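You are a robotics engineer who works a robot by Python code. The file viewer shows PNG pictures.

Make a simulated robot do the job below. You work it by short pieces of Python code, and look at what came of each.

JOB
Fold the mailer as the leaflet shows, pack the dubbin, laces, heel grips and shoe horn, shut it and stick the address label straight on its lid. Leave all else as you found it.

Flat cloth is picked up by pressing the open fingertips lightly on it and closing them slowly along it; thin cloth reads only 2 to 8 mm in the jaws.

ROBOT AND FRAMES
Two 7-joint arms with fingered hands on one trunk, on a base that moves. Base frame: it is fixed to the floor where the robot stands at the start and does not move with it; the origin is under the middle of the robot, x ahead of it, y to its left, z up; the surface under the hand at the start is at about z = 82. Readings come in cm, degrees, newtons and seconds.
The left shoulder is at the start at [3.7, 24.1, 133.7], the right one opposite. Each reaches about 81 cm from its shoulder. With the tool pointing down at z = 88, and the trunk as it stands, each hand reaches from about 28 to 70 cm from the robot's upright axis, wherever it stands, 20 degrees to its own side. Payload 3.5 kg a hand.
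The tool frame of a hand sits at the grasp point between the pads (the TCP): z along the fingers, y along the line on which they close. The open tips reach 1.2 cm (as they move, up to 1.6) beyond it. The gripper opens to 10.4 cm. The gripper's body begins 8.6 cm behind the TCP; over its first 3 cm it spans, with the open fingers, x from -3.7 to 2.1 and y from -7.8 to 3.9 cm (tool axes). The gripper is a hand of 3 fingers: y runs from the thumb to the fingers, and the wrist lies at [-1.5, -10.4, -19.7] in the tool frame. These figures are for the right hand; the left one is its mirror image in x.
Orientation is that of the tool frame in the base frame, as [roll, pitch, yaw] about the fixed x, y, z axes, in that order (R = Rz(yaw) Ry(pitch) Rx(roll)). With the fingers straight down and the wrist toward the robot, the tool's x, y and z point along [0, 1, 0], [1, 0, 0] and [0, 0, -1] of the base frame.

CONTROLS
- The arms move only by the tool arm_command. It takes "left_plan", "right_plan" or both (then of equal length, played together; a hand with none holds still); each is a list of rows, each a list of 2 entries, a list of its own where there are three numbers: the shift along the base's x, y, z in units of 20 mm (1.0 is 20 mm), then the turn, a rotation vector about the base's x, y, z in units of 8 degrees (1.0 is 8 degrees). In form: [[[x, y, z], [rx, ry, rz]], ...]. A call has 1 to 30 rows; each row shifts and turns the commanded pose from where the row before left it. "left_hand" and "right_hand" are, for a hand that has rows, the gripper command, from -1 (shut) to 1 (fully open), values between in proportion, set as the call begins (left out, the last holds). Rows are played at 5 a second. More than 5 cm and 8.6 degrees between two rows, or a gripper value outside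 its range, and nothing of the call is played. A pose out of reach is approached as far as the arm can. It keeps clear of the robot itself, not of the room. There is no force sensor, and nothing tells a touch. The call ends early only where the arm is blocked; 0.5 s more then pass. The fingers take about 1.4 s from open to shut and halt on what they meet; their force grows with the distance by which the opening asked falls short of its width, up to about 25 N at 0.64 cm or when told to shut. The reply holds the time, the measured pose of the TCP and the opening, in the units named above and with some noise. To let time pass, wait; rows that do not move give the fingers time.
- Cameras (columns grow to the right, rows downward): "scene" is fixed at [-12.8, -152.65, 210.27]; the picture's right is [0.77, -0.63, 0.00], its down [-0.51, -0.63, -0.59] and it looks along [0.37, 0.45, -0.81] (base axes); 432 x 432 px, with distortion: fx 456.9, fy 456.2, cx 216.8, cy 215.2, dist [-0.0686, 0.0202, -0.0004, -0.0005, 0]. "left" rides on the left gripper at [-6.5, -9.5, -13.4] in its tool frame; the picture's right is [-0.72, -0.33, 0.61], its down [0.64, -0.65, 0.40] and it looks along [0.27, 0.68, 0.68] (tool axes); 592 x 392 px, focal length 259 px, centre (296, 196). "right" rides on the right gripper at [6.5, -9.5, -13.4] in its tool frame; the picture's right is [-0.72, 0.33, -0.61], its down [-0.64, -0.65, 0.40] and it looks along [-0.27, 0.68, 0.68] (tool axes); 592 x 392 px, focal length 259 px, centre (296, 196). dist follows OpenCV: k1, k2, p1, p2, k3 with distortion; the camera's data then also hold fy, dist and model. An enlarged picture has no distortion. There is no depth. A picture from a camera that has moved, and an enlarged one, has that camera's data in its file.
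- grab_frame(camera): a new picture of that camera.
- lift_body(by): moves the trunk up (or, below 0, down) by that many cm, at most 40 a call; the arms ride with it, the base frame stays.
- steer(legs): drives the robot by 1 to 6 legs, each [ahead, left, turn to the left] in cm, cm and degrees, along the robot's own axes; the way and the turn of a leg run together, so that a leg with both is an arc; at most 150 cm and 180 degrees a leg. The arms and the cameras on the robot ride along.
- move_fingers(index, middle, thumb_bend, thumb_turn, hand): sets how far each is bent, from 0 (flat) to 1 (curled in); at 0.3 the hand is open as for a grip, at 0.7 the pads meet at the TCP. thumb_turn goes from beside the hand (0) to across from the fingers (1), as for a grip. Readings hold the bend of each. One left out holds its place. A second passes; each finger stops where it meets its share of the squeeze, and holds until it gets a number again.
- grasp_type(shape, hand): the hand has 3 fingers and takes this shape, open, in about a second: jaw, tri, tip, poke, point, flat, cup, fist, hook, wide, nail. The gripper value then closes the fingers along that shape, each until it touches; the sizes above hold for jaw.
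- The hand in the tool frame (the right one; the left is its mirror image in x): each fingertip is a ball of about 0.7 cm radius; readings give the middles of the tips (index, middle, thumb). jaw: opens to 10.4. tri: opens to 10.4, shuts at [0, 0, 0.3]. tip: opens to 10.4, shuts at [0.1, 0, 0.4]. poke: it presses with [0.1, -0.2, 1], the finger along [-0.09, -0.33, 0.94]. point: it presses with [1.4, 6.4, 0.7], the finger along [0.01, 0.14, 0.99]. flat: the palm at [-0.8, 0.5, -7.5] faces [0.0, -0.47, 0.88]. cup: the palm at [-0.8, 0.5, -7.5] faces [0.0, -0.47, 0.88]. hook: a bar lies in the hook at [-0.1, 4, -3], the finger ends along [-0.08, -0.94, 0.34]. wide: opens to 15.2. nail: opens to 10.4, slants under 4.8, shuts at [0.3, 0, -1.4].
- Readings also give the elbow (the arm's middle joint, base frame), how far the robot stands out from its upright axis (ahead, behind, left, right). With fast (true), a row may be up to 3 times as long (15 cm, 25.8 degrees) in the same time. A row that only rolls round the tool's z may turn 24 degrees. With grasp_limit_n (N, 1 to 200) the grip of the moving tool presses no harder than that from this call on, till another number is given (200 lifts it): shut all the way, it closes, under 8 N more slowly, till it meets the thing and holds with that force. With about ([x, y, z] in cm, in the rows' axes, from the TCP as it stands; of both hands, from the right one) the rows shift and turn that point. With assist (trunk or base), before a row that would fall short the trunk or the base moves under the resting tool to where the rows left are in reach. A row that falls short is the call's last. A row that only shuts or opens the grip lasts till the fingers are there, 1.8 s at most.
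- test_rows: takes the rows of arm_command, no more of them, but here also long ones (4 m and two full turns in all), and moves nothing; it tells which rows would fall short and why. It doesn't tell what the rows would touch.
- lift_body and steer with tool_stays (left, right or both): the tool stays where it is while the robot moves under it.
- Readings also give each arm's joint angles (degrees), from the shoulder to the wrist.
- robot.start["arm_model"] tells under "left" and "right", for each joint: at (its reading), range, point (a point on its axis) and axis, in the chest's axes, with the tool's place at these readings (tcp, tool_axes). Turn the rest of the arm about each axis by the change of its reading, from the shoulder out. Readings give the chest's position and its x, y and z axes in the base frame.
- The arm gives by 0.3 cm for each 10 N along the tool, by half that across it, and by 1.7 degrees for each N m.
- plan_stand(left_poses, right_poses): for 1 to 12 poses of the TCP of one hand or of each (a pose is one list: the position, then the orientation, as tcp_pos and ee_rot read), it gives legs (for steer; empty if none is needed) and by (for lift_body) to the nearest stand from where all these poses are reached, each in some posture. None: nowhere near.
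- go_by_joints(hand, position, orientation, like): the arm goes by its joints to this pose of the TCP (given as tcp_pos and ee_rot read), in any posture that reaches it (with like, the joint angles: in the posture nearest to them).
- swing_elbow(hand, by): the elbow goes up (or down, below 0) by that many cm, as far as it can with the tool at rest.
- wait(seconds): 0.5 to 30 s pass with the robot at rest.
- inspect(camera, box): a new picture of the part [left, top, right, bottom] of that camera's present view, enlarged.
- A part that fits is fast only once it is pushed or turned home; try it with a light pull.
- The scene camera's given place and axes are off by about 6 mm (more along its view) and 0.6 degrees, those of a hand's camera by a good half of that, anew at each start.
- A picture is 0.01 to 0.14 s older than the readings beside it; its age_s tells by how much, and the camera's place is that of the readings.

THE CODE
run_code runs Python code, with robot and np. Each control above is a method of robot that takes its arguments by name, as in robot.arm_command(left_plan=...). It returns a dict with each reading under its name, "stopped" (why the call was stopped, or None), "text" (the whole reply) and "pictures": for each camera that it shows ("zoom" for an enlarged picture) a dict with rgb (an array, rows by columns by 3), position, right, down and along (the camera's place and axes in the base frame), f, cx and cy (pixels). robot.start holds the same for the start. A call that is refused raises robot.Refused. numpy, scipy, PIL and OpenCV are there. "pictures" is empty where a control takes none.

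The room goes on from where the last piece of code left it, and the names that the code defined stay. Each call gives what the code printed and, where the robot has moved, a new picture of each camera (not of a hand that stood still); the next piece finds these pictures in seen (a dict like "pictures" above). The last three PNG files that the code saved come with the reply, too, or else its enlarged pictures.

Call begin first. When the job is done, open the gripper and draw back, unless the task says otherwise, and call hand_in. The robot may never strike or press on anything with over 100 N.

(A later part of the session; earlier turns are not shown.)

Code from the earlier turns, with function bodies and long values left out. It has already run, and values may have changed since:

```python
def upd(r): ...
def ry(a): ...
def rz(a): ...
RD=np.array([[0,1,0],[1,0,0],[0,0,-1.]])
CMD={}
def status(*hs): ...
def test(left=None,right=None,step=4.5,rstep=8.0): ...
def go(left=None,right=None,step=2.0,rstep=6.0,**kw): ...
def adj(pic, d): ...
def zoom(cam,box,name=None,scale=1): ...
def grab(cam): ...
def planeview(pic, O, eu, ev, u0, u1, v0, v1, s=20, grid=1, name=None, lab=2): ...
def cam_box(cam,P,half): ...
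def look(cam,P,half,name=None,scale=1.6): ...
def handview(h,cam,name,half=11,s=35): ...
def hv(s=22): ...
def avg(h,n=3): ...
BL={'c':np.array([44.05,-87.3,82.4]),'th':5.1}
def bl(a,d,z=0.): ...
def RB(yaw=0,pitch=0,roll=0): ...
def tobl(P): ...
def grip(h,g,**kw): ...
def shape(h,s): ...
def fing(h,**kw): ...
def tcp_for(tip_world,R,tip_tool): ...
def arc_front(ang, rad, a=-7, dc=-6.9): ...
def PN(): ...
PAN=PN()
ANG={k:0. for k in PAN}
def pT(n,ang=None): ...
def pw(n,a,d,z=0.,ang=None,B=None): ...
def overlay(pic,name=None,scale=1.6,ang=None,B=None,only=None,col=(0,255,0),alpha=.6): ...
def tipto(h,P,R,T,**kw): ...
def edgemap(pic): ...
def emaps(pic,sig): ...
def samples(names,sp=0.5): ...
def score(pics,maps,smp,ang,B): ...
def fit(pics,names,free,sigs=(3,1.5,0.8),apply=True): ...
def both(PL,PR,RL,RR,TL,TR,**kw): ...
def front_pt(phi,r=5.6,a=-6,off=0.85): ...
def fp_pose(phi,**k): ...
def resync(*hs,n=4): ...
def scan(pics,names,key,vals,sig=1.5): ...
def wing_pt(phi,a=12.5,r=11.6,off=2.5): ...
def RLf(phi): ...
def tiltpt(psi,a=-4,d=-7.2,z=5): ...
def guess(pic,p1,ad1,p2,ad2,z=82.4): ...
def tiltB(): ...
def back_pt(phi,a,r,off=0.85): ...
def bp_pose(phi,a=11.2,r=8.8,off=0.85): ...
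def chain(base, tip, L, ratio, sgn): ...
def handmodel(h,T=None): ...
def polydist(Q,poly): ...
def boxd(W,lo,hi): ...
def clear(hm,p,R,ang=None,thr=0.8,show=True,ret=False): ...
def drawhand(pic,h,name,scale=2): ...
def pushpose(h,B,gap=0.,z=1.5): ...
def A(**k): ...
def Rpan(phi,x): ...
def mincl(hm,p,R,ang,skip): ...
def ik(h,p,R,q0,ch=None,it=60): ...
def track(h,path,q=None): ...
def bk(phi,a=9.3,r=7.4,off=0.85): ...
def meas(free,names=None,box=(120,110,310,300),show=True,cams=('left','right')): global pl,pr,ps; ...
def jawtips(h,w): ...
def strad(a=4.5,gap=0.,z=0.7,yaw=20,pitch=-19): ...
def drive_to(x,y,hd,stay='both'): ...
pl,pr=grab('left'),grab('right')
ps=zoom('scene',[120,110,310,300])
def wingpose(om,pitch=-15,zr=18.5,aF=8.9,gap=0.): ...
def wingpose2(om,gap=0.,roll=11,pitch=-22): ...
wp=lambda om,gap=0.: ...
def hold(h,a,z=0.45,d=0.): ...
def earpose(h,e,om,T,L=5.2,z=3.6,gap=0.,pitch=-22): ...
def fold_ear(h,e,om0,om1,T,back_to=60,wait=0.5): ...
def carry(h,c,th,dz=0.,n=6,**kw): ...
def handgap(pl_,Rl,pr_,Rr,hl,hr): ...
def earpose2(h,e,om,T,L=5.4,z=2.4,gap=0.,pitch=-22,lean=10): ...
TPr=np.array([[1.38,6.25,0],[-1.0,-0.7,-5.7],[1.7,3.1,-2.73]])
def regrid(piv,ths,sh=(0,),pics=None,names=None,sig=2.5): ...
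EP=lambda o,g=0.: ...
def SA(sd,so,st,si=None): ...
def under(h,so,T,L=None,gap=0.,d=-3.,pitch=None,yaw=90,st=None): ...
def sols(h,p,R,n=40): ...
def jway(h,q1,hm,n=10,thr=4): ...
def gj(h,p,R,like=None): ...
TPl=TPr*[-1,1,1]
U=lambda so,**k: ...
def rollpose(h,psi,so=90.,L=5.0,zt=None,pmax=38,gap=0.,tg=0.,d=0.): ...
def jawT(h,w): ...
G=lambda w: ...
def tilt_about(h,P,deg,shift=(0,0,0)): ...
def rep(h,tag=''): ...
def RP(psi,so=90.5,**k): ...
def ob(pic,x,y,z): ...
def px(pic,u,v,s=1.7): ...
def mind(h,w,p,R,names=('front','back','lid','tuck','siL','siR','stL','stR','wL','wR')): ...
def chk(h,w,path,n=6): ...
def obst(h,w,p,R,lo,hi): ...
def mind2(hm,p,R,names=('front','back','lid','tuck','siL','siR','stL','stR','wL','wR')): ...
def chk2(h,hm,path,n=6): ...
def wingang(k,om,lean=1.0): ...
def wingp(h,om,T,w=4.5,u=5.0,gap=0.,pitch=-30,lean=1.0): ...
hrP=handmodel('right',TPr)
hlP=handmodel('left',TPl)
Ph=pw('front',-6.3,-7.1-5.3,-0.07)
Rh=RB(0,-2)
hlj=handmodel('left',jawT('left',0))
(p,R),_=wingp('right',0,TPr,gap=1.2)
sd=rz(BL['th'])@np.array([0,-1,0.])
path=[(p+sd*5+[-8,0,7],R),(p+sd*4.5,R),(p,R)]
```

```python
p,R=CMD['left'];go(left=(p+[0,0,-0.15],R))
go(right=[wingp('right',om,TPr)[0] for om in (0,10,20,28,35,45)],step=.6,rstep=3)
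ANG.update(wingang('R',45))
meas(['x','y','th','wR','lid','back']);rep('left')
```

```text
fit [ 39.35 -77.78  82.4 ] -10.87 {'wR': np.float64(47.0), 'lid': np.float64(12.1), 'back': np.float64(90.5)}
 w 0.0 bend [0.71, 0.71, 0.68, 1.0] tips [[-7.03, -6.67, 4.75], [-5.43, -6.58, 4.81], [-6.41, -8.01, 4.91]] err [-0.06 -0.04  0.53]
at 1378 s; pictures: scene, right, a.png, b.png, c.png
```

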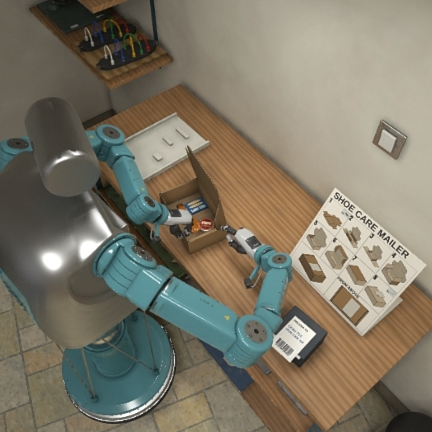

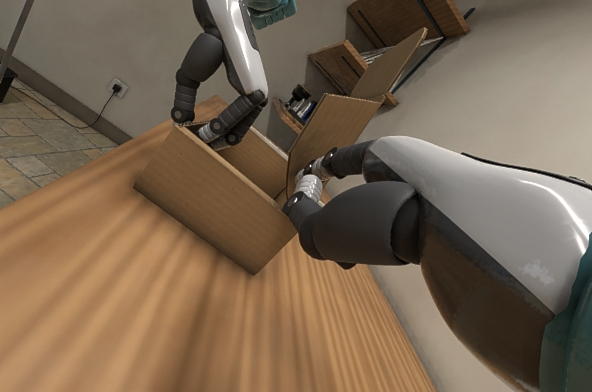

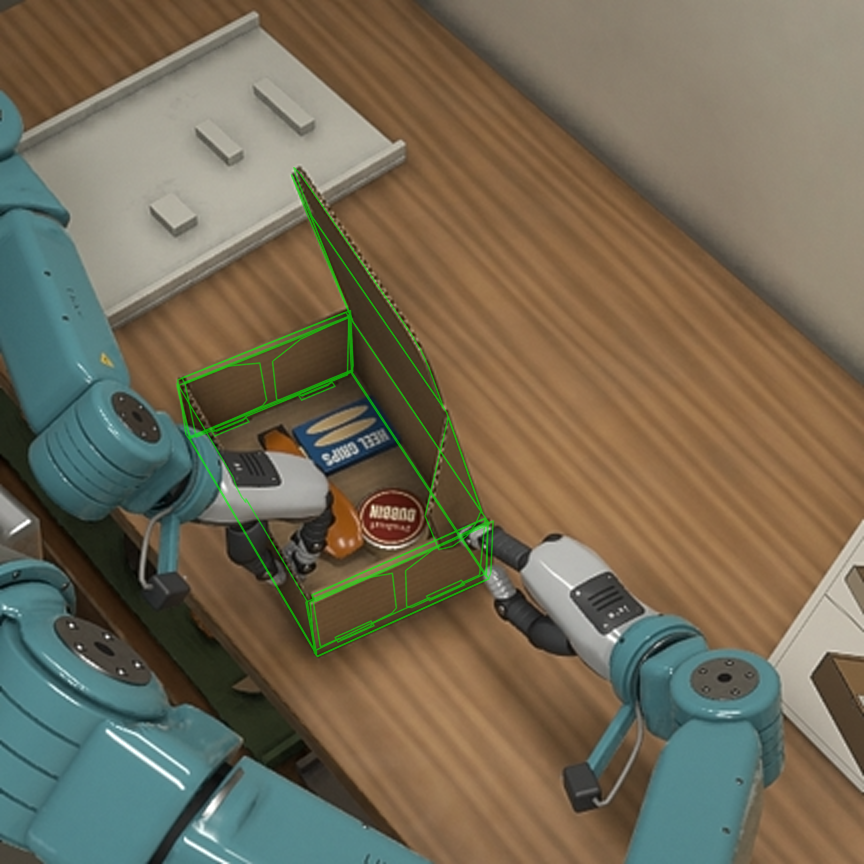

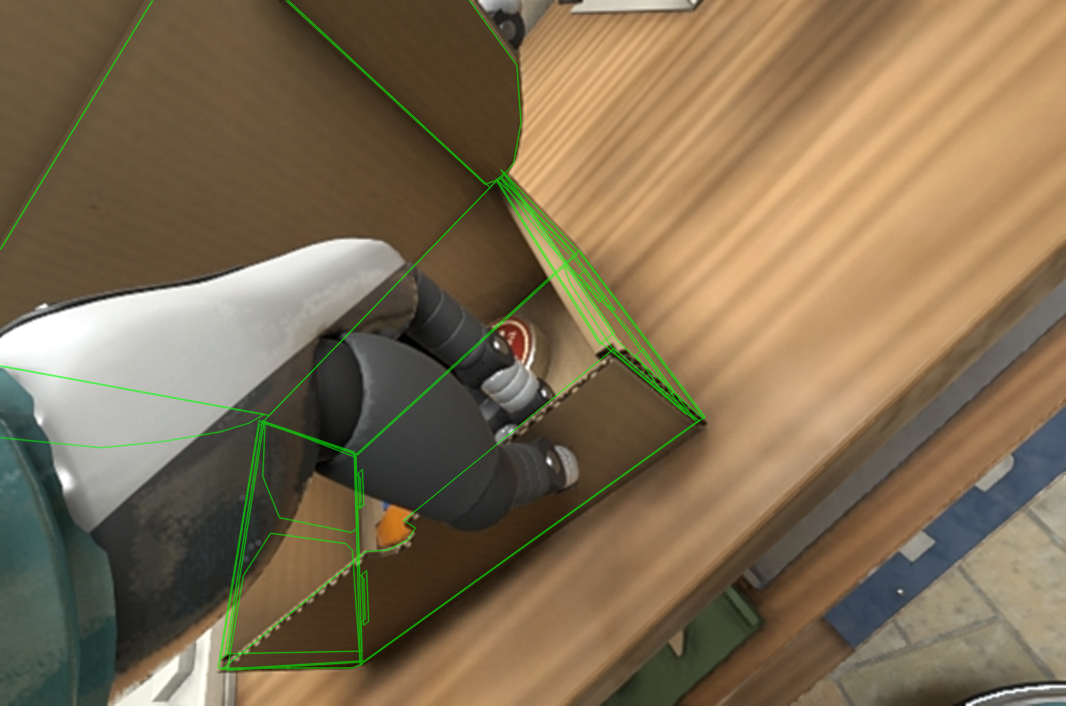

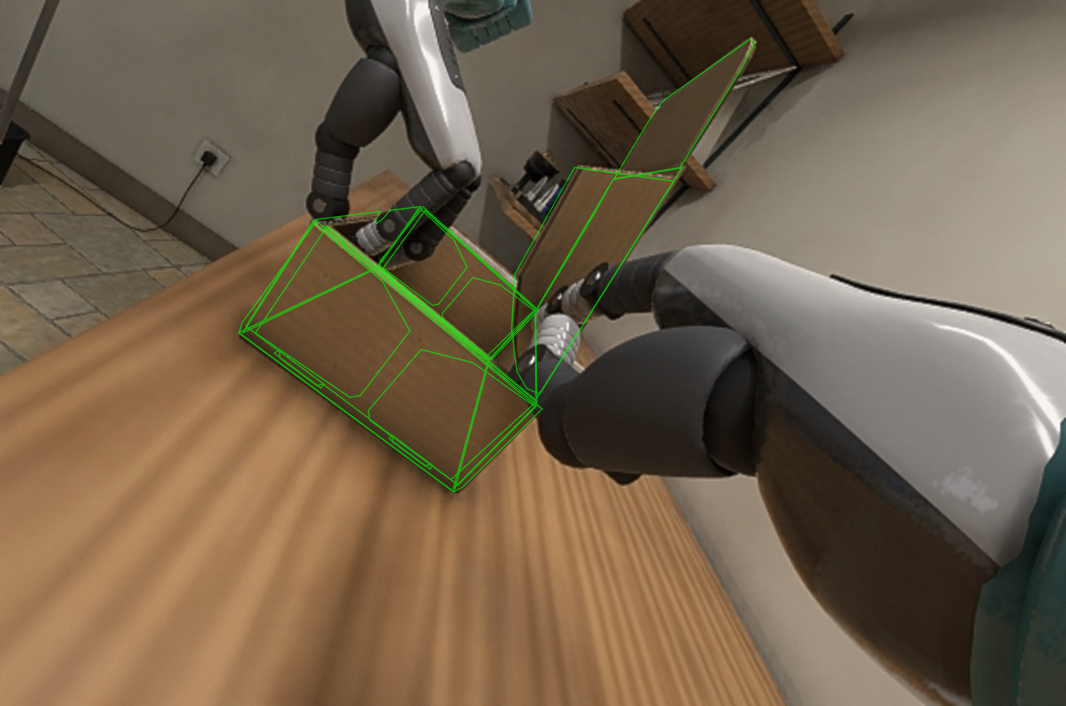

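```python
th0=BL['th']
go(right=[wingp('right',om,TPr)[0] for om in (53,60,70,80,90)],step=.6,rstep=3)
ANG.update(wingang('R',90))
meas(['x','y','th','wR','lid'],show=False);overlay(ps,'a.png',2)
if abs(BL['th']-th0)<3 and abs(ANG['wR']-90)<10:
    go(right=[wingp('right',om,TPr)[0] for om in (98,106,113,119)],step=.6,rstep=3)
    ANG.update(wingang('R',119))
    meas(['x','y','th','wR','lid'],show=False);overlay(ps,'b.png',2)
    go(right=[wingp('right',om,TPr,lean=0)[0] for om in (108,98,88,78,68)],step=1,rstep=4)
    p,R=CMD['right'];go(right=(p+sd*5+[-2,0,3],R))
    ANG.update(wR=85,lid=0,back=87)
    meas(['x','y','th','wR','lid','back'],show=False);overlay(ps,'c.png',2)
```

```text
fit [ 39.26 -77.84  82.4 ] -11.28 {'wR': np.float64(94.6), 'lid': np.float64(1.2)}
fit [ 39.13 -77.79  82.4 ] -11.39 {'wR': np.float64(118.5), 'lid': np.float64(0.4)}
fit [ 39.34 -77.82  82.4 ] -11.24 {'wR': np.float64(85.7), 'lid': np.float64(2.1), 'back': np.float64(88.3)}
at 1386 s; pictures: scene, right, a.png, b.png, c.png
```

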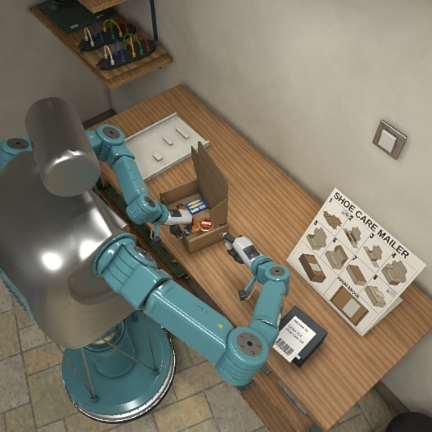

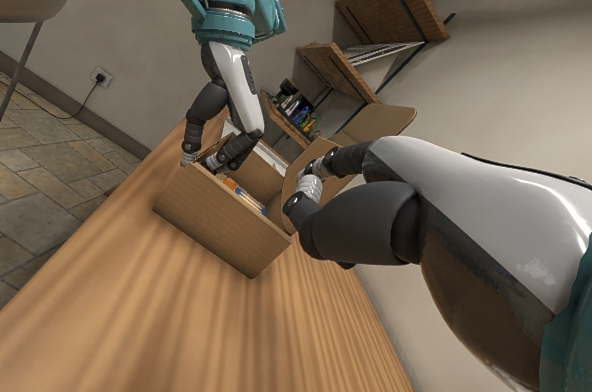

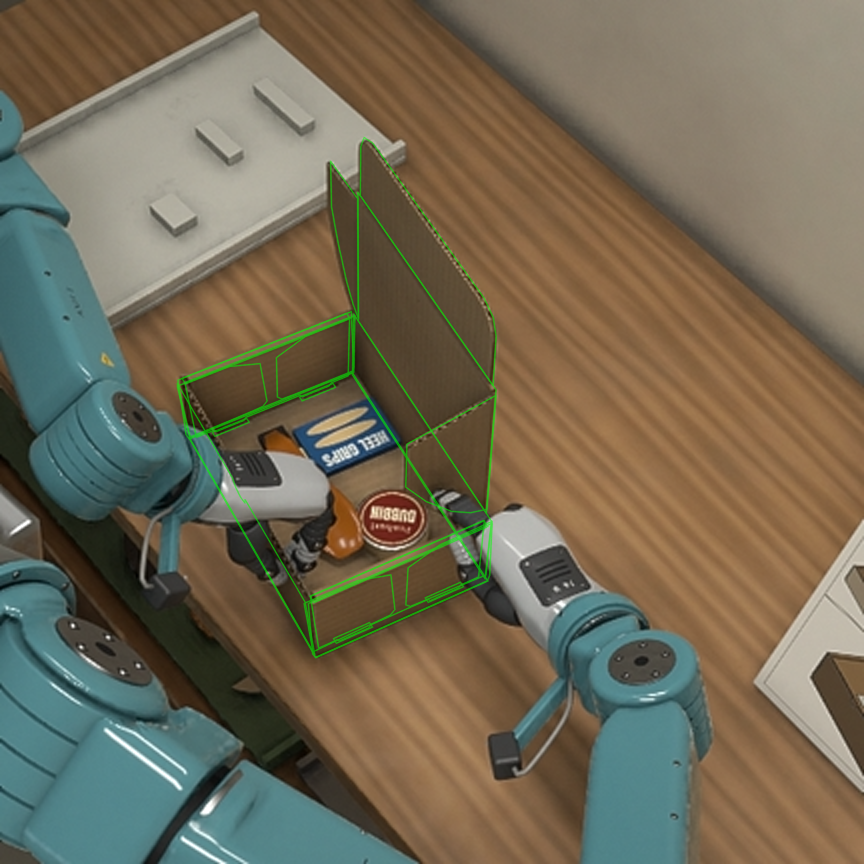

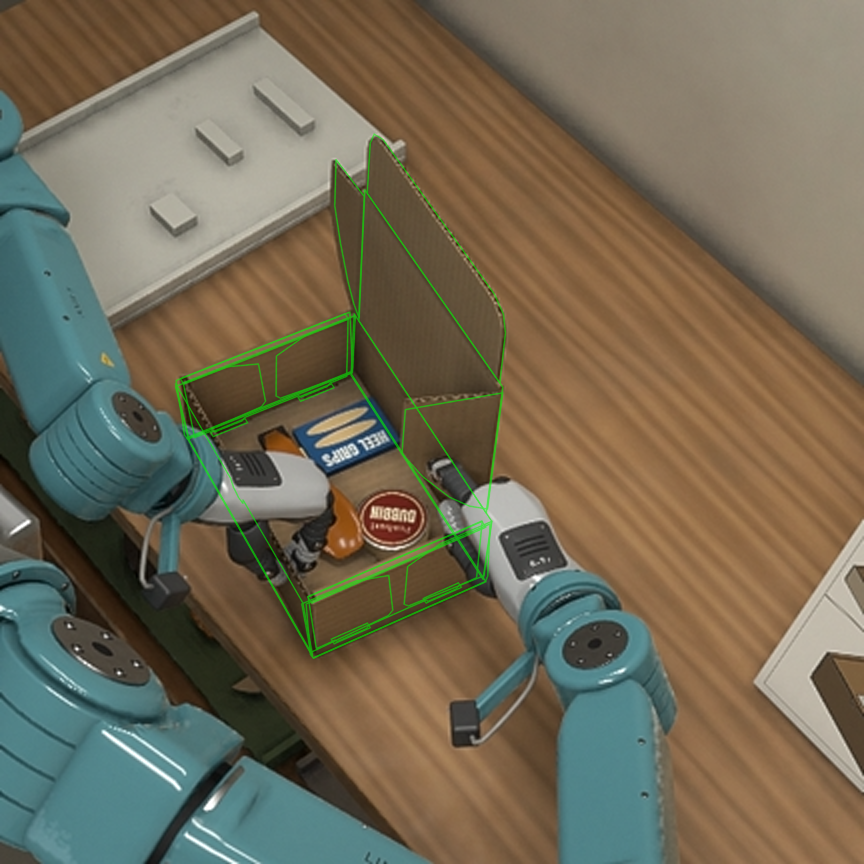

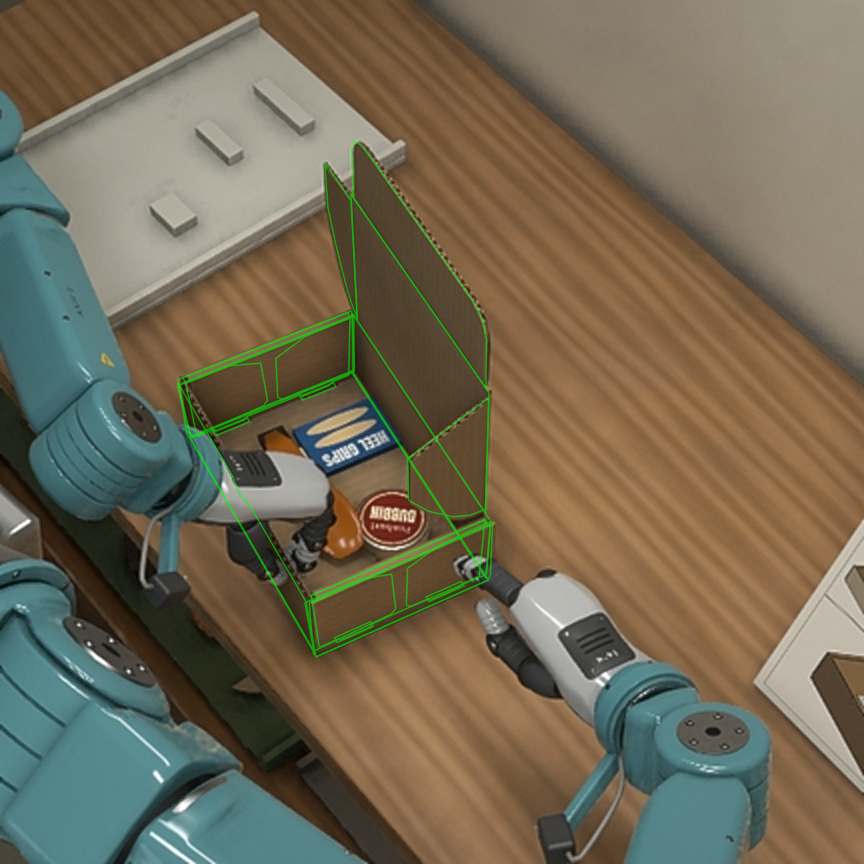

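```python
p,R=CMD['right'];go(right=(p+[-4,-6,3],R))
p,R=CMD['left'];go(left=(p+[0,0,0.6],R))
carry('left',(39.5,-80),10.,dz=0.)
grip('left',G(3));upd(robot.wait(seconds=1))
p,R=CMD['left'];go(left=(p+[0,0,8],R))
meas([],show=False)
regrid(p,np.arange(-8,28,1.5),sh=(-1,-.5,0,.5,1))
fit([ps,pl,pr],list(PAN),['x','y','th','front','back','wL','wR'])
overlay(ps,'a.png',2)
hl=handmodel('left')
path=[(np.array([34,-80,97.]),rz(-25)@ry(-10)@RD),(np.array([33,-66,98.]),rz(-65)@ry(-20)@RD),(np.array([33,-55,98.]),rz(-75)@ry(-28)@RD)]
print(chk2('left',hl,path));t=test(left=path);print(t)
```

```text
[(np.float64(3245.8), np.float64(8.5), array([ 39.7, -80.2,  82.4])), (np.float64(3230.2), np.float64(10.0), array([ 39.5, -80.5,  82.4])), (np.float64(3228.7), np.float64(10.0), array([ 39.5, -80. ,  82.4]))]
fit [ 39.56 -80.14  82.4 ] 7.62 {'front': np.float64(88.2), 'back': np.float64(88.6), 'wL': np.float64(-6.0), 'wR': np.float64(82.6)}
[(5.0, 'wR'), (6.0, 'front'), (8.5, 'soL')]
every row is in reach
left fingertips at the last pose, as now bent (base frame): [[32.9, -57.3, 98.7], [34.6, -56.7, 98.8], [32.4, -53.2, 96.7]]
at 1395 s; pictures: scene, right, left, a.png
```

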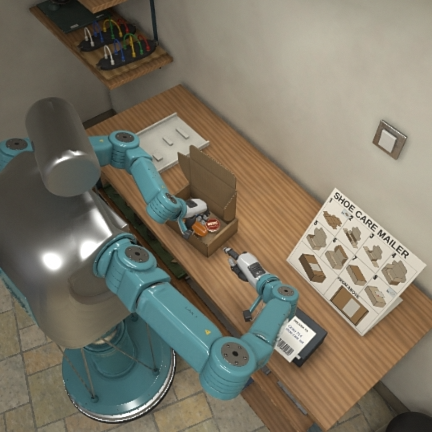

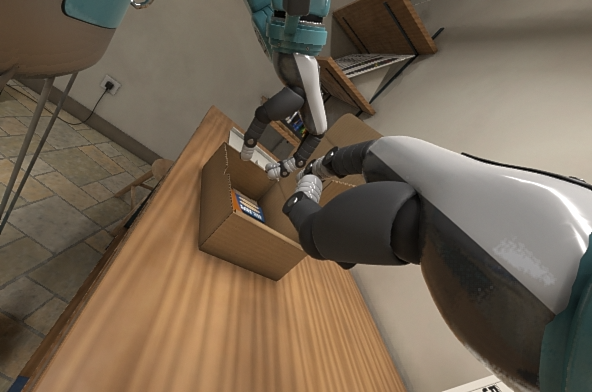

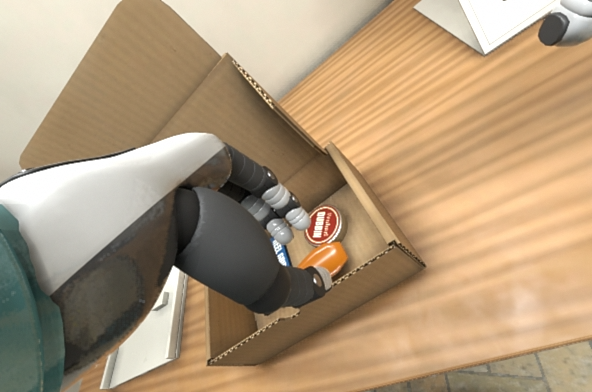

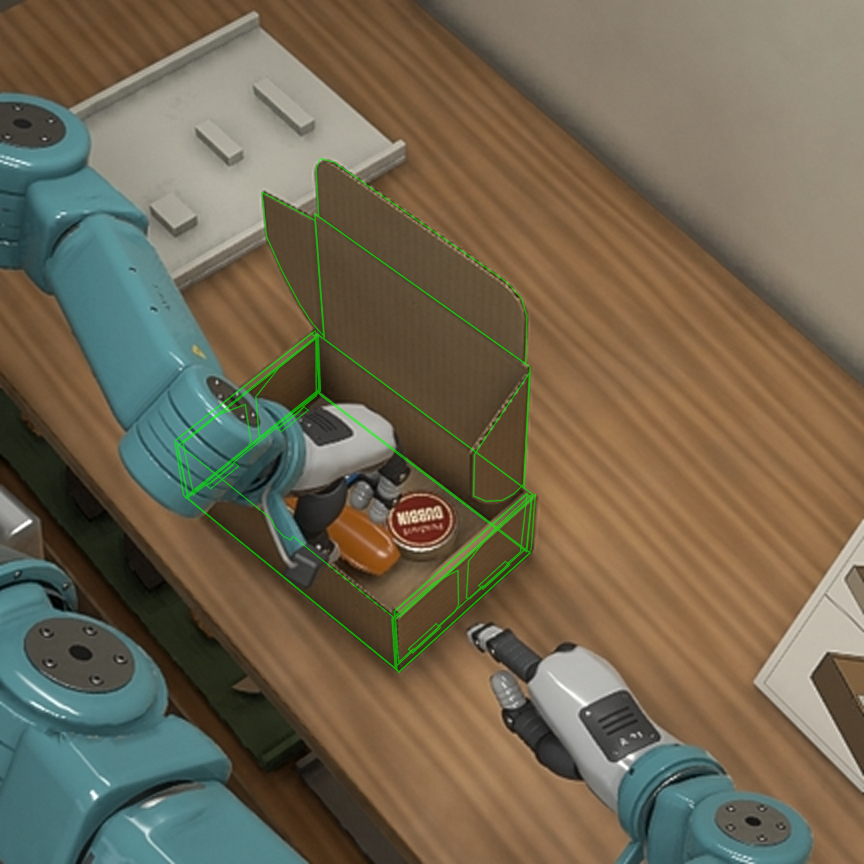

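```python
go(left=path,step=2.5,rstep=7);shape('left','point');shape('right','jaw');grip('right',G(3))
drive_to(-4.5,-79,-9);resync('left','right',n=2)
hrj=handmodel('right',jawT('right',3))
Ph=pw('front',6.3,-7.1-5.3,-0.07);Rh=RB(0,-2)
pathR=[(bl(-10,-9,14),RB(45,-15)),(Ph+[0,0,7.5],Rh),(Ph,Rh)]
print(chk2('right',hrj,pathR));print(test(right=pathR))
(p,R),_=wingp('left',-6,TPl,gap=1.2);sd=rz(BL['th'])@np.array([0,1,0.])
pathL=[(p+sd*5+[-8,0,6],R),(p+sd*4.5,R),(p,R)]
print(chk2('left',hlP,pathL));print(test(left=pathL+[wingp('left',om,TPl)[0] for om in (35,60,90,119)]))
```

```text
base [-4.28, -78.86, -8.6] chest [-0.21, -79.59, 121.37]
[(5.9, 'wR'), (4.8, 'front'), (1.4, 'front')]
every row is in reach
right fingertips at the last pose, as now bent (base frame): [[33.6, -74.0, 87.4], [33.8, -75.7, 87.4], [29.2, -75.2, 87.3]]
[(5.9, 'wL'), (2.2, 'wL'), (1.8, 'wL')]
every row is in reach
left fingertips at the last pose, as now bent (base frame): [[42.4, -71.0, 95.2], [42.0, -61.7, 96.8], [40.8, -67.2, 96.0]]
at 1409 s; pictures: scene, right, left
```

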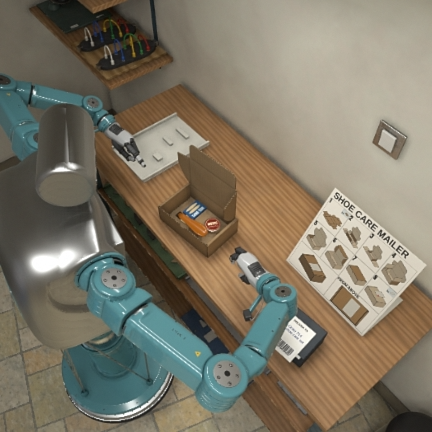

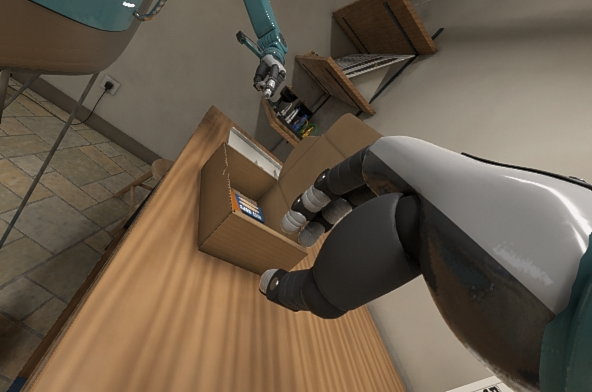

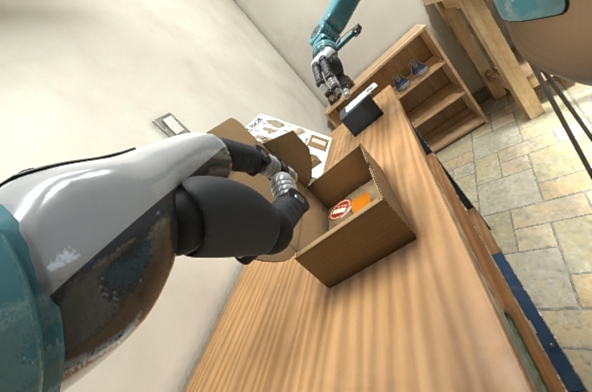

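```python
go(right=pathR[:2],step=2.5,rstep=7);go(right=pathR[2],step=1.5)
grip('right',-1);upd(robot.wait(seconds=1))
go(right=(Ph+[0,0,-0.65],Rh),step=.5)
meas(['x','y','th','front','back','wL'],show=False);rep('right')
(p,R),_=wingp('left',-6,TPl,gap=1.2);sd=rz(BL['th'])@np.array([0,1,0.])
pathL=[(p+sd*5+[-8,0,6],R),(p+sd*4.5,R),(p,R)]
c=chk2('left',hlP,pathL);print(c)
if min(x[0] for x in c)>0.8:
    go(left=pathL,step=2,rstep=6)
    go(left=[wingp('left',om,TPl)[0] for om in (-6,0,10,20,28,35,45)],step=.6,rstep=3)
    ANG.update(wingang('L',45))
    meas(['x','y','th','wL','lid','back'])
```

```text
fit [ 39.25 -79.9   82.4 ] 8.15 {'front': np.float64(87.4), 'back': np.float64(88.4), 'wL': np.float64(-2.5)}
 w 0.01 bend [0.7, 0.71, 0.7, 1.0] tips [[6.63, -6.63, 4.83], [4.88, -6.45, 5.0], [6.0, -7.73, 4.95]] err [-0.1  -0.02  0.68]
[(5.7, 'wL'), (2.2, 'wL'), (2.1, 'wL')]
fit [ 39.35 -79.68  82.4 ] 8.13 {'wL': np.float64(50.0), 'lid': np.float64(15.2), 'back': np.float64(86.8)}
at 1426 s; pictures: scene, right, left, a.png, b.png, c.png
```

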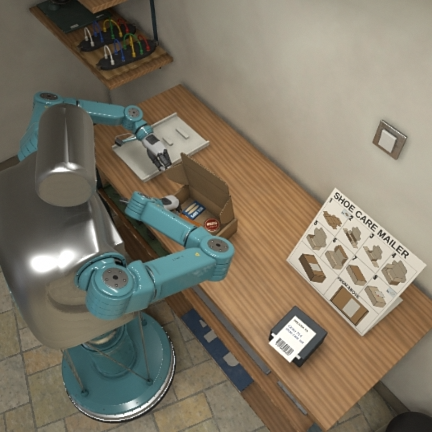

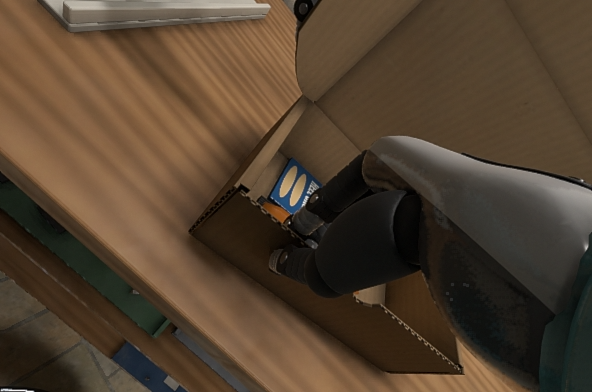

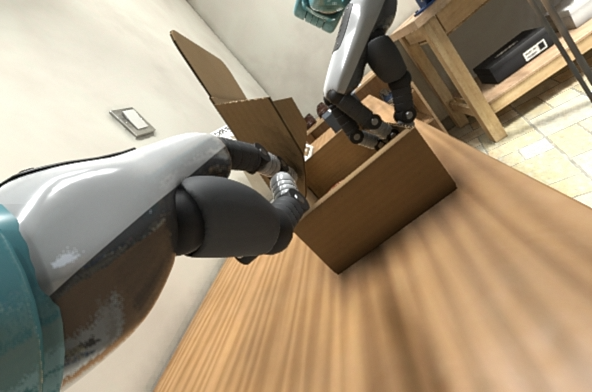

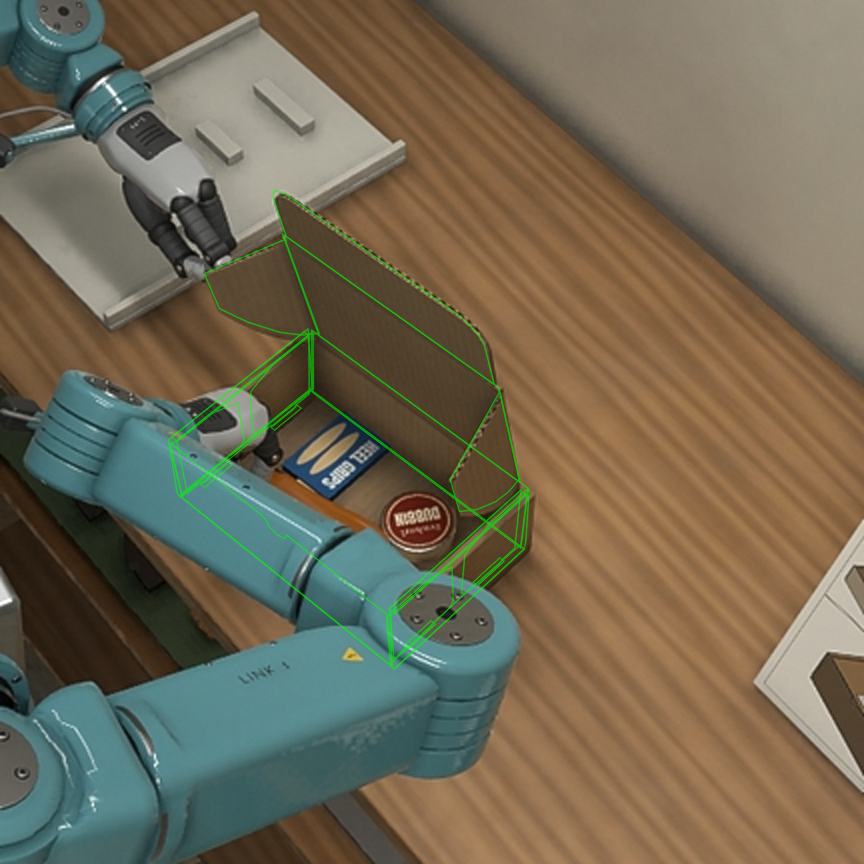

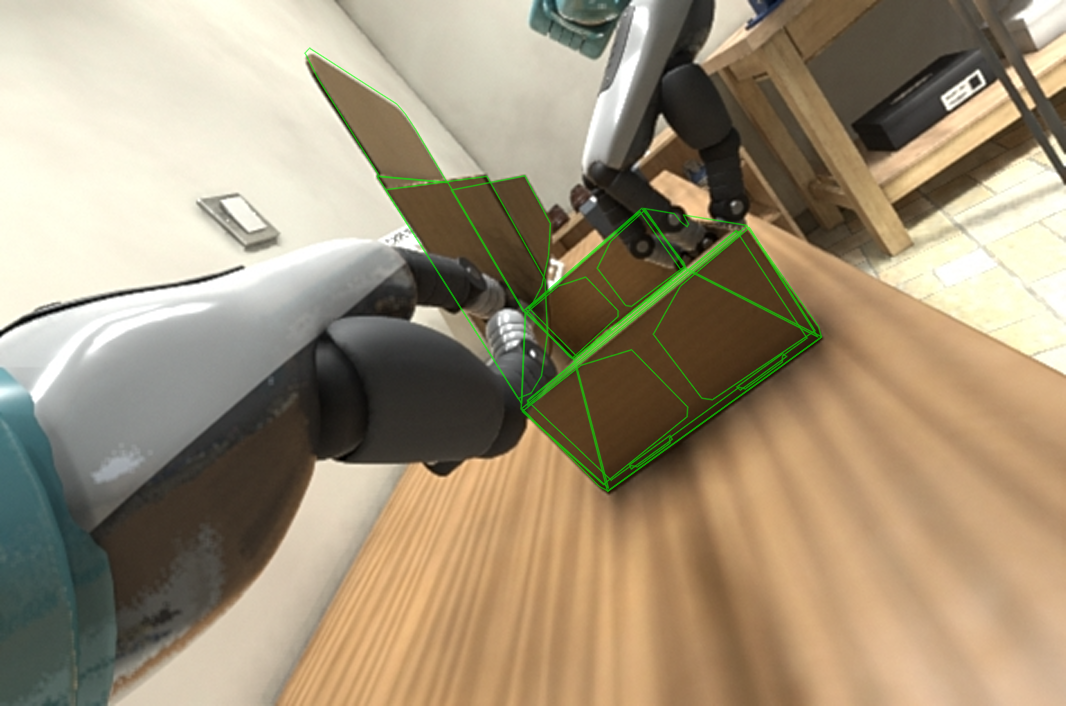

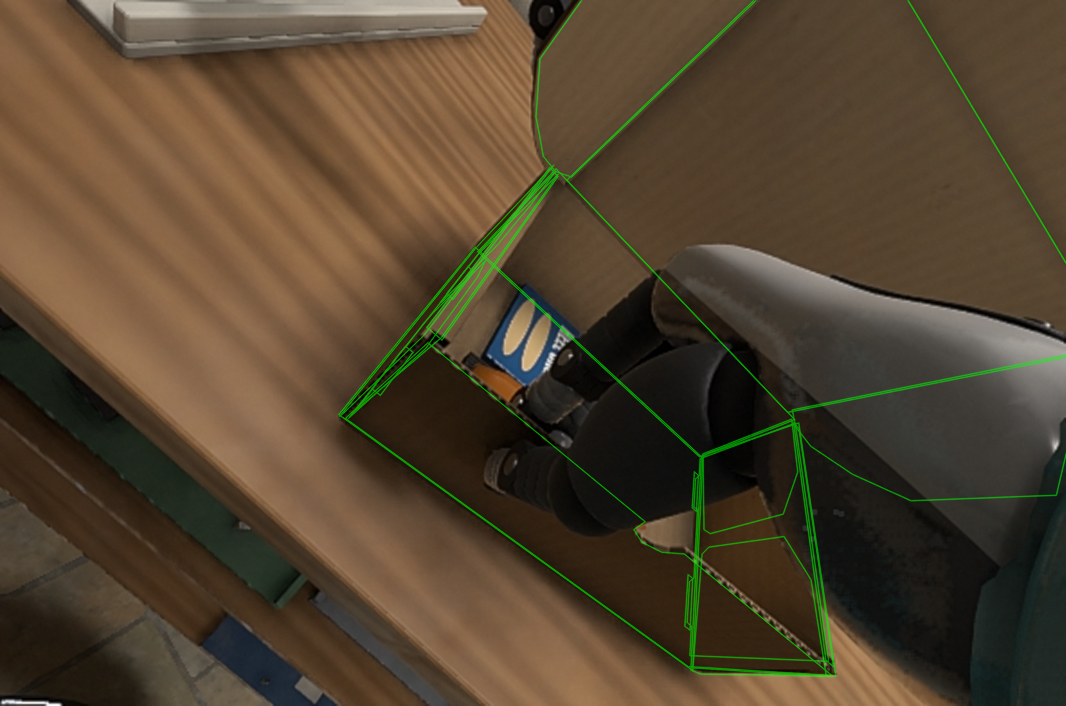

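```python
th0=BL['th']
go(left=[wingp('left',om,TPl)[0] for om in (53,60,70,80,90)],step=.6,rstep=3)
ANG.update(wingang('L',90))
meas(['x','y','th','wL','lid'],show=False)
if abs(BL['th']-th0)<3 and abs(ANG['wL']-90)<10:
    go(left=[wingp('left',om,TPl)[0] for om in (98,106,113,121)],step=.6,rstep=3)
    ANG.update(wingang('L',121))
    meas(['x','y','th','wL','lid'],show=False);overlay(ps,'a.png',2)
    go(left=[wingp('left',om,TPl,lean=0)[0] for om in (108,98,88,78,68)],step=1,rstep=4)
    p,R=CMD['left'];go(left=(p+sd*5+[-2,0,3],R))
    ANG.update(wL=86,lid=2,back=88)
    meas(['x','y','th','wL','wR','lid','back'],show=False);overlay(ps,'b.png',2);overlay(pr,'c.png',1.8)
```

```text
fit [ 39.29 -79.63  82.4 ] 8.21 {'wL': np.float64(89.0), 'lid': np.float64(2.7)}
fit [ 39.29 -79.65  82.4 ] 8.21 {'wL': np.float64(127.2), 'lid': np.float64(1.1)}
fit [ 39.48 -79.71  82.4 ] 7.95 {'wL': np.float64(84.7), 'wR': np.float64(80.1), 'lid': np.float64(-0.3), 'back': np.float64(89.5)}
at 1434 s; pictures: scene, left, a.png, b.png, c.png
```

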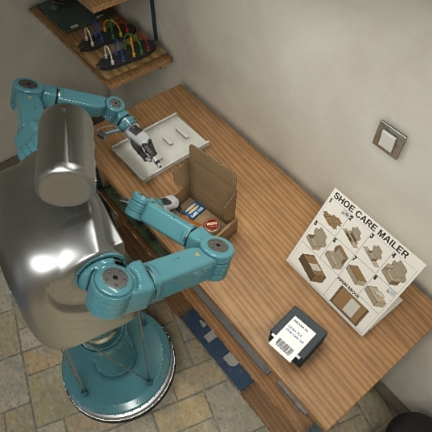

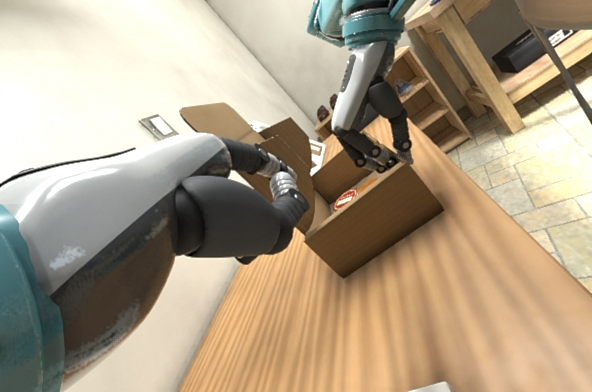

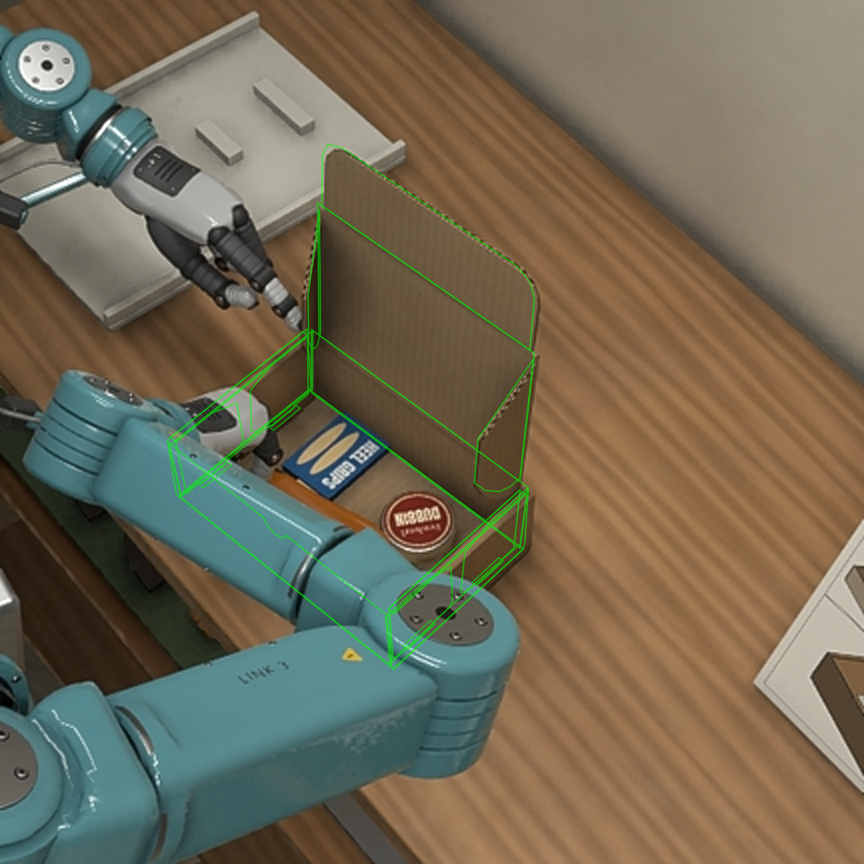

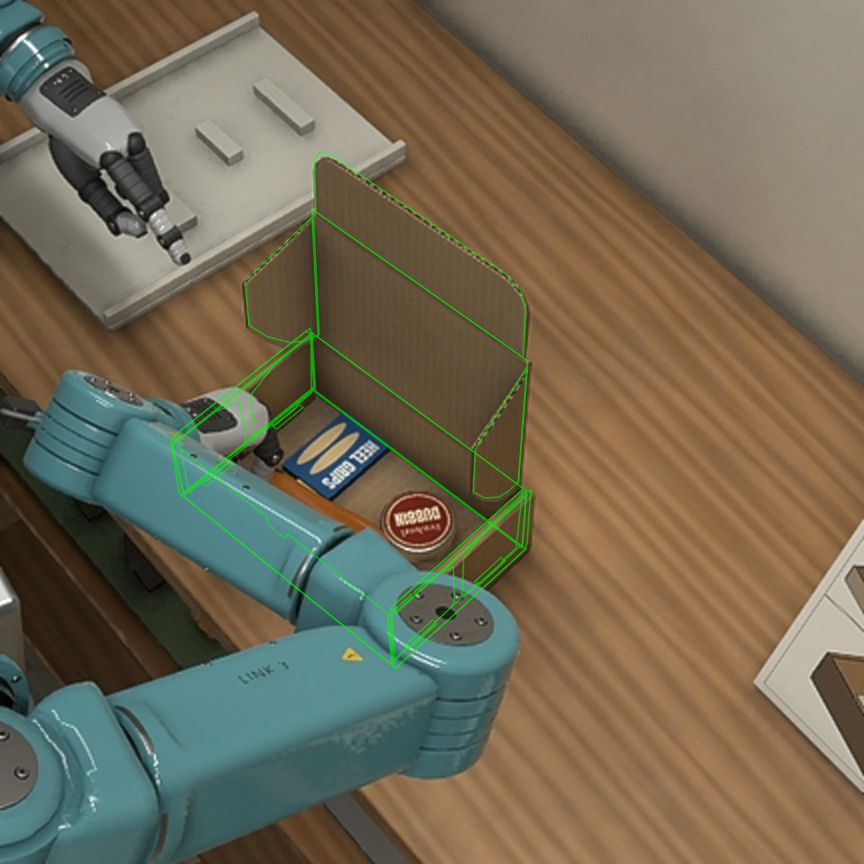

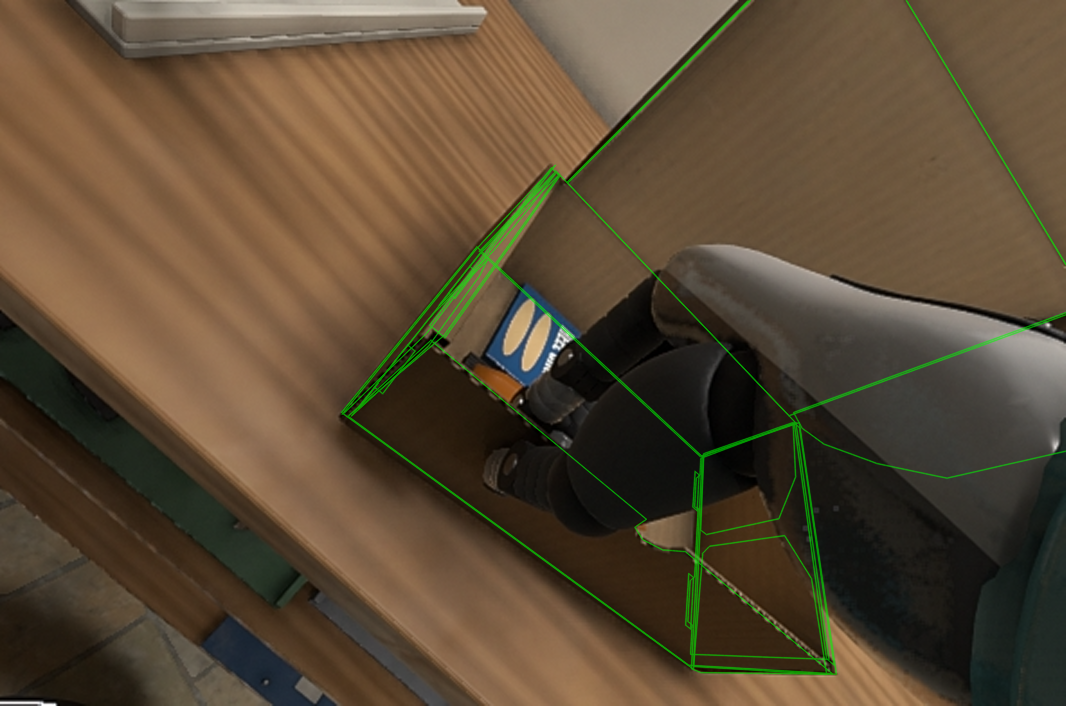

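```python
ANG['wR']=83
shape('left','jaw');grip('left',G(3.5));upd(robot.wait(seconds=.5))
p,R=CMD['right'];go(right=(p+[0,0,0.65],R));grip('right',G(3));upd(robot.wait(seconds=1))
go(right=[(p+[-1,0,8],R),(bl(-4,-11,17),RB(0,-15))],step=2)
meas(['x','y','th','back','wR'],show=False)
def tuckp(phi,chord,pitch,a=-2.0,Lp=5.5):
    th=chord-np.degrees(np.arctan2(Lp*np.sin(np.radians(phi)),13.95+Lp*np.cos(np.radians(phi))))
    ang=A(tuck=phi,lid=th+90-ANG['back'])
    P=pw('tuck',a,28.3+Lp,-0.07,ang);R=RB(0,pitch)
    return (P-R@np.array([0,0,0.3]),R),ang
TK=[(0,0,-8),(5,18,-32),(30,18,-45),(60,16,-60),(90,13,-75),(118,10,-85)]
Rh=RB(-90,-3);Ph=bl(11.0,-3.5,4.8);hlj=handmodel('left',jawT('left',0.4));hrj=handmodel('right',jawT('right',0))
for k in TK:
    (p,R),ang=tuckp(*k);print(k,p.round(1),clear(hrj,p,R,ang,thr=2).replace('tuck','T'),handgap(Ph,Rh,p,R,hlj,hrj),'|',{n:round(v.min(),1) for n,v in clear(hlj,Ph,Rh,ang,ret=True).items() if n in('wL','lid','tuck','front')})
(p,R),_=tuckp(*TK[0])
print(test(right=[(p+[-12,0,3],R),(p+[0,0,4],R)]+[tuckp(*k)[0] for k in TK]))
track('right',[(p+[0,0,4],R)]+[tuckp(*k)[0] for k in TK])
print(test(left=[(Ph+[0,0,7],Rh),(Ph,Rh)]))
```

```text
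!! ["right hand out of reach, approached as far as the arm can: row 6 (row 6: the arm would meet the robot's body; short by 1.0 cm and 1.0 degrees)"]
fit [ 39.33 -80.11  82.4 ] 7.94 {'back': np.float64(89.6), 'wR': np.float64(81.0)}
(0, 0, -8) [ 46.7 -81.1 109.3] T-mtip:-0.07 T-itip:-0.07 T-i2:0.02 T-ttip:0.03 T-m2:0.3 T-t2:0.34 T-i1:0.7 T-m1:1.36 T-t1:1.54 (np.float64(16.43), 'palm', 'ttip') | {'front': np.float64(2.3), 'lid': np.float64(7.5), 'tuck': np.float64(9.1), 'wL': np.float64(1.2)}
(5, 18, -32) [ 40.6 -82.  108.3] T-mtip:-0.07 T-itip:-0.07 T-i2:-0.01 T-ttip:0.02 T-m2:0.28 T-t2:0.36 T-i1:0.66 T-m1:1.31 T-t1:1.59 (np.float64(13.51), 'palm', 'ttip') | {'front': np.float64(2.3), 'lid': np.float64(5.0), 'tuck': np.float64(5.9), 'wL': np.float64(-1.3)}
(30, 18, -45) [ 40.7 -81.9 107.8] T-mtip:-0.07 T-itip:-0.07 T-ttip:0.03 T-i2:0.05 T-t2:0.32 T-m2:0.32 T-i1:0.74 T-m1:1.41 T-t1:1.49 (np.float64(13.07), 'palm', 't2') | {'front': np.float64(2.3), 'lid': np.float64(6.1), 'tuck': np.float64(7.3), 'wL': np.float64(-0.1)}
(60, 16, -60) [ 41.7 -81.8 106.4] T-mtip:-0.07 T-itip:-0.07 T-ttip:0.03 T-i2:0.1 T-t2:0.28 T-m2:0.36 T-i1:0.84 T-t1:1.38 T-m1:1.53 (np.float64(10.98), 'palm', 'cam') | {'front': np.float64(2.3), 'lid': np.float64(7.5), 'tuck': np.float64(7.5), 'wL': np.float64(1.2)}
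(90, 13, -75) [ 43.1 -81.6 104.3] T-mtip:-0.08 T-itip:-0.08 T-ttip:0.02 T-i2:0.16 T-t2:0.21 T-m2:0.4 T-i1:0.97 T-t1:1.27 T-m1:1.68 (np.float64(6.18), 'palm', 'cam') | {'front': np.float64(2.3), 'lid': np.float64(8.6), 'tuck': np.float64(7.0), 'wL': np.float64(2.2)}
(118, 10, -85) [ 44.3 -81.4 101.8] T-mtip:-0.14 T-itip:-0.13 T-ttip:-0.03 T-t2:0.03 T-i2:0.23 T-m2:0.42 T-t1:1.1 T-i1:1.26 T-m1:1.95 (np.float64(3.87), 'i0', 'cam') | {'front': np.float64(2.3), 'lid': np.float64(8.6), 'tuck': np.float64(6.1), 'wL': np.float64(2.8)}
every row is in reach
right fingertips at the last pose, as now bent (base frame): [[44.6, -80.7, 103.8], [44.9, -82.4, 103.8], [44.2, -81.4, 99.4]]
   [ 98.   9. -71. 100.  51. -93.  66.] 0.0 elbow [  28. -110.  122.]
   [ 94.  10. -75. 102.  47. -90.  69.] 0.0 elbow [  28. -111.  120.]
   [ 89.  16. -88. 131.  15. -99.  88.] 0.0 elbow [  26. -114.  117.]
   [  87.   16.  -98.  133.   -6. -101.   93.] 0.0 elbow [  26. -114.  116.]
   [  84.   15. -110.  127.  -30. -101.   99.] 0.0 elbow [  26. -113.  113.]
   [  79.   12. -120.  114.  -50. -103.  108.] 0.0 elbow [  25. -111.  111.]
   [  74.    8. -124.   99.  -61. -105.  116.] 0.0 elbow [  25. -109.  108.]
every row is in reach
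left fingertips at the last pose, as now bent (base frame): [[34.1, -72.1, 87.0], [35.8, -71.9, 87.0], [34.0, -67.1, 86.9]]
at 1443 s; pictures: scene, right, left, 1875_zoom.png
```

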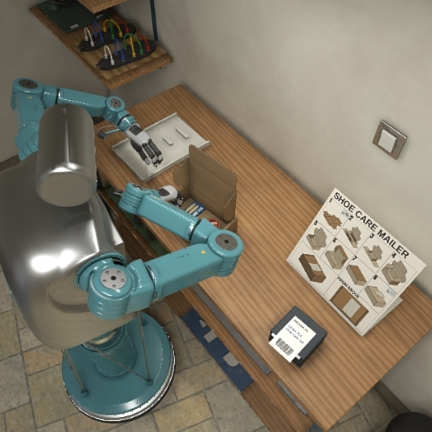

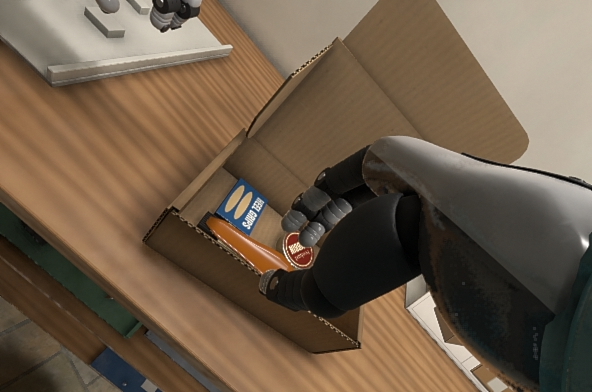

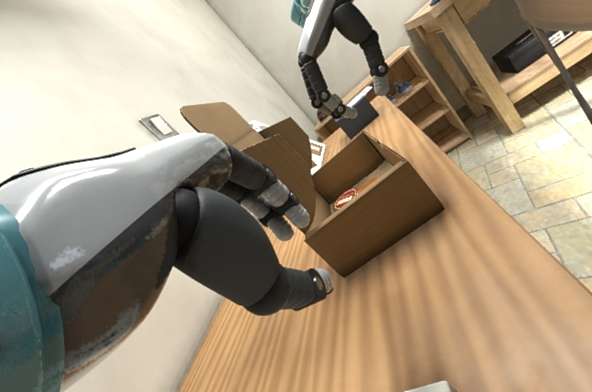

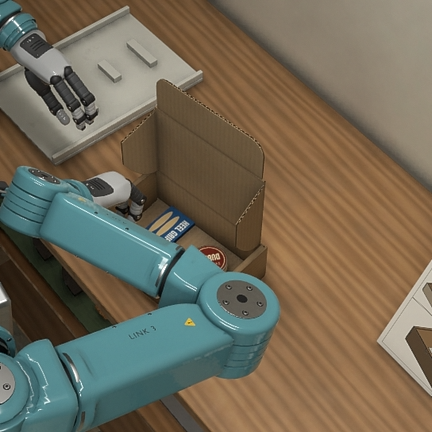

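```python
drive_to(-9,-80,0);resync('left','right',n=2)
for yw,pit,d in [(-90,-25,-4.2),(-78,-25,-4.2),(-70,-30,-4.2),(-78,-35,-4.2),(-78,-20,-4.6)]:
    Rh=RB(yw,pit);Ph=bl(11.0,d,5.4);o=[]
    for k in TK:
        (p,R),ang=tuckp(*k);res=clear(hlj,Ph,Rh,ang,ret=True);o.append((res['wL'].min(),handgap(Ph,Rh,p,R,hlj,hrj)[0]))
    hm=handmodel('left',jawT('left',3.2))
    print(yw,pit,d,np.min(o,0).round(1),clear(hlj,Ph,Rh,thr=1.2),'| open:',clear(hm,Ph,Rh,thr=1.2))
```

```text
base [-9.39, -80.25, -0.3] chest [-5.05, -80.01, 121.45]
-90 -25 -4.2 [0.2 4.8] soL-ttip:-0.28 stL-i2:-0.17 siL-i2:-0.17 stL-i1:-0.09 siL-i1:-0.09 siL-mtip:-0.07 siL-itip:-0.07 feL-ttip:0.02 siL-m2:0.14 | open: soL-ttip:0.99 siL-itip:1.18 siL-mtip:1.19
-78 -25 -4.2 [0.4 4.8] siL-mtip:-0.32 soL-ttip:-0.3 siL-m2:-0.11 feL-mtip:-0.05 stL-i2:-0.04 siL-i2:-0.04 feL-ttip:0.0 stL-i1:-0.0 siL-i1:-0.0 | open: siL-mtip:0.91 soL-ttip:0.95 siL-m2:1.12 feL-mtip:1.19
-70 -30 -4.2 [0.9 5. ] siL-mtip:-0.51 soL-ttip:-0.38 siL-m2:-0.36 feL-mtip:-0.24 stL-i2:-0.14 siL-i2:-0.14 feL-ttip:-0.08 feL-m2:-0.08 stL-i1:-0.05 | open: siL-mtip:0.62 soL-ttip:0.76 siL-m2:0.76 stL-m2:0.82 feL-mtip:0.9 stL-mtip:0.96 feL-ttip:1.06 feL-m2:1.08 soL-t2:1.13
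-78 -35 -4.2 [1.1 5.3] soL-ttip:-0.42 stL-i2:-0.36 siL-i2:-0.36 siL-mtip:-0.34 siL-m2:-0.24 stL-i1:-0.16 siL-i1:-0.16 feL-ttip:-0.12 feL-mtip:-0.07 | open: soL-ttip:0.7 siL-mtip:0.77 siL-m2:0.87 stL-m2:0.88 stL-mtip:0.98 feL-ttip:1.0 feL-mtip:1.05 siL-i2:1.07 stL-i2:1.08
-78 -20 -4.6 [0.3 4.2] siL-mtip:-0.31 soL-ttip:-0.24 siL-m2:-0.06 feL-mtip:-0.05 siL-itip:0.03 siL-i2:0.05 feL-ttip:0.06 stL-i1:0.12 stL-i2:0.12 | open: siL-mtip:0.96 soL-ttip:1.05
at 1446 s; pictures: scene
```

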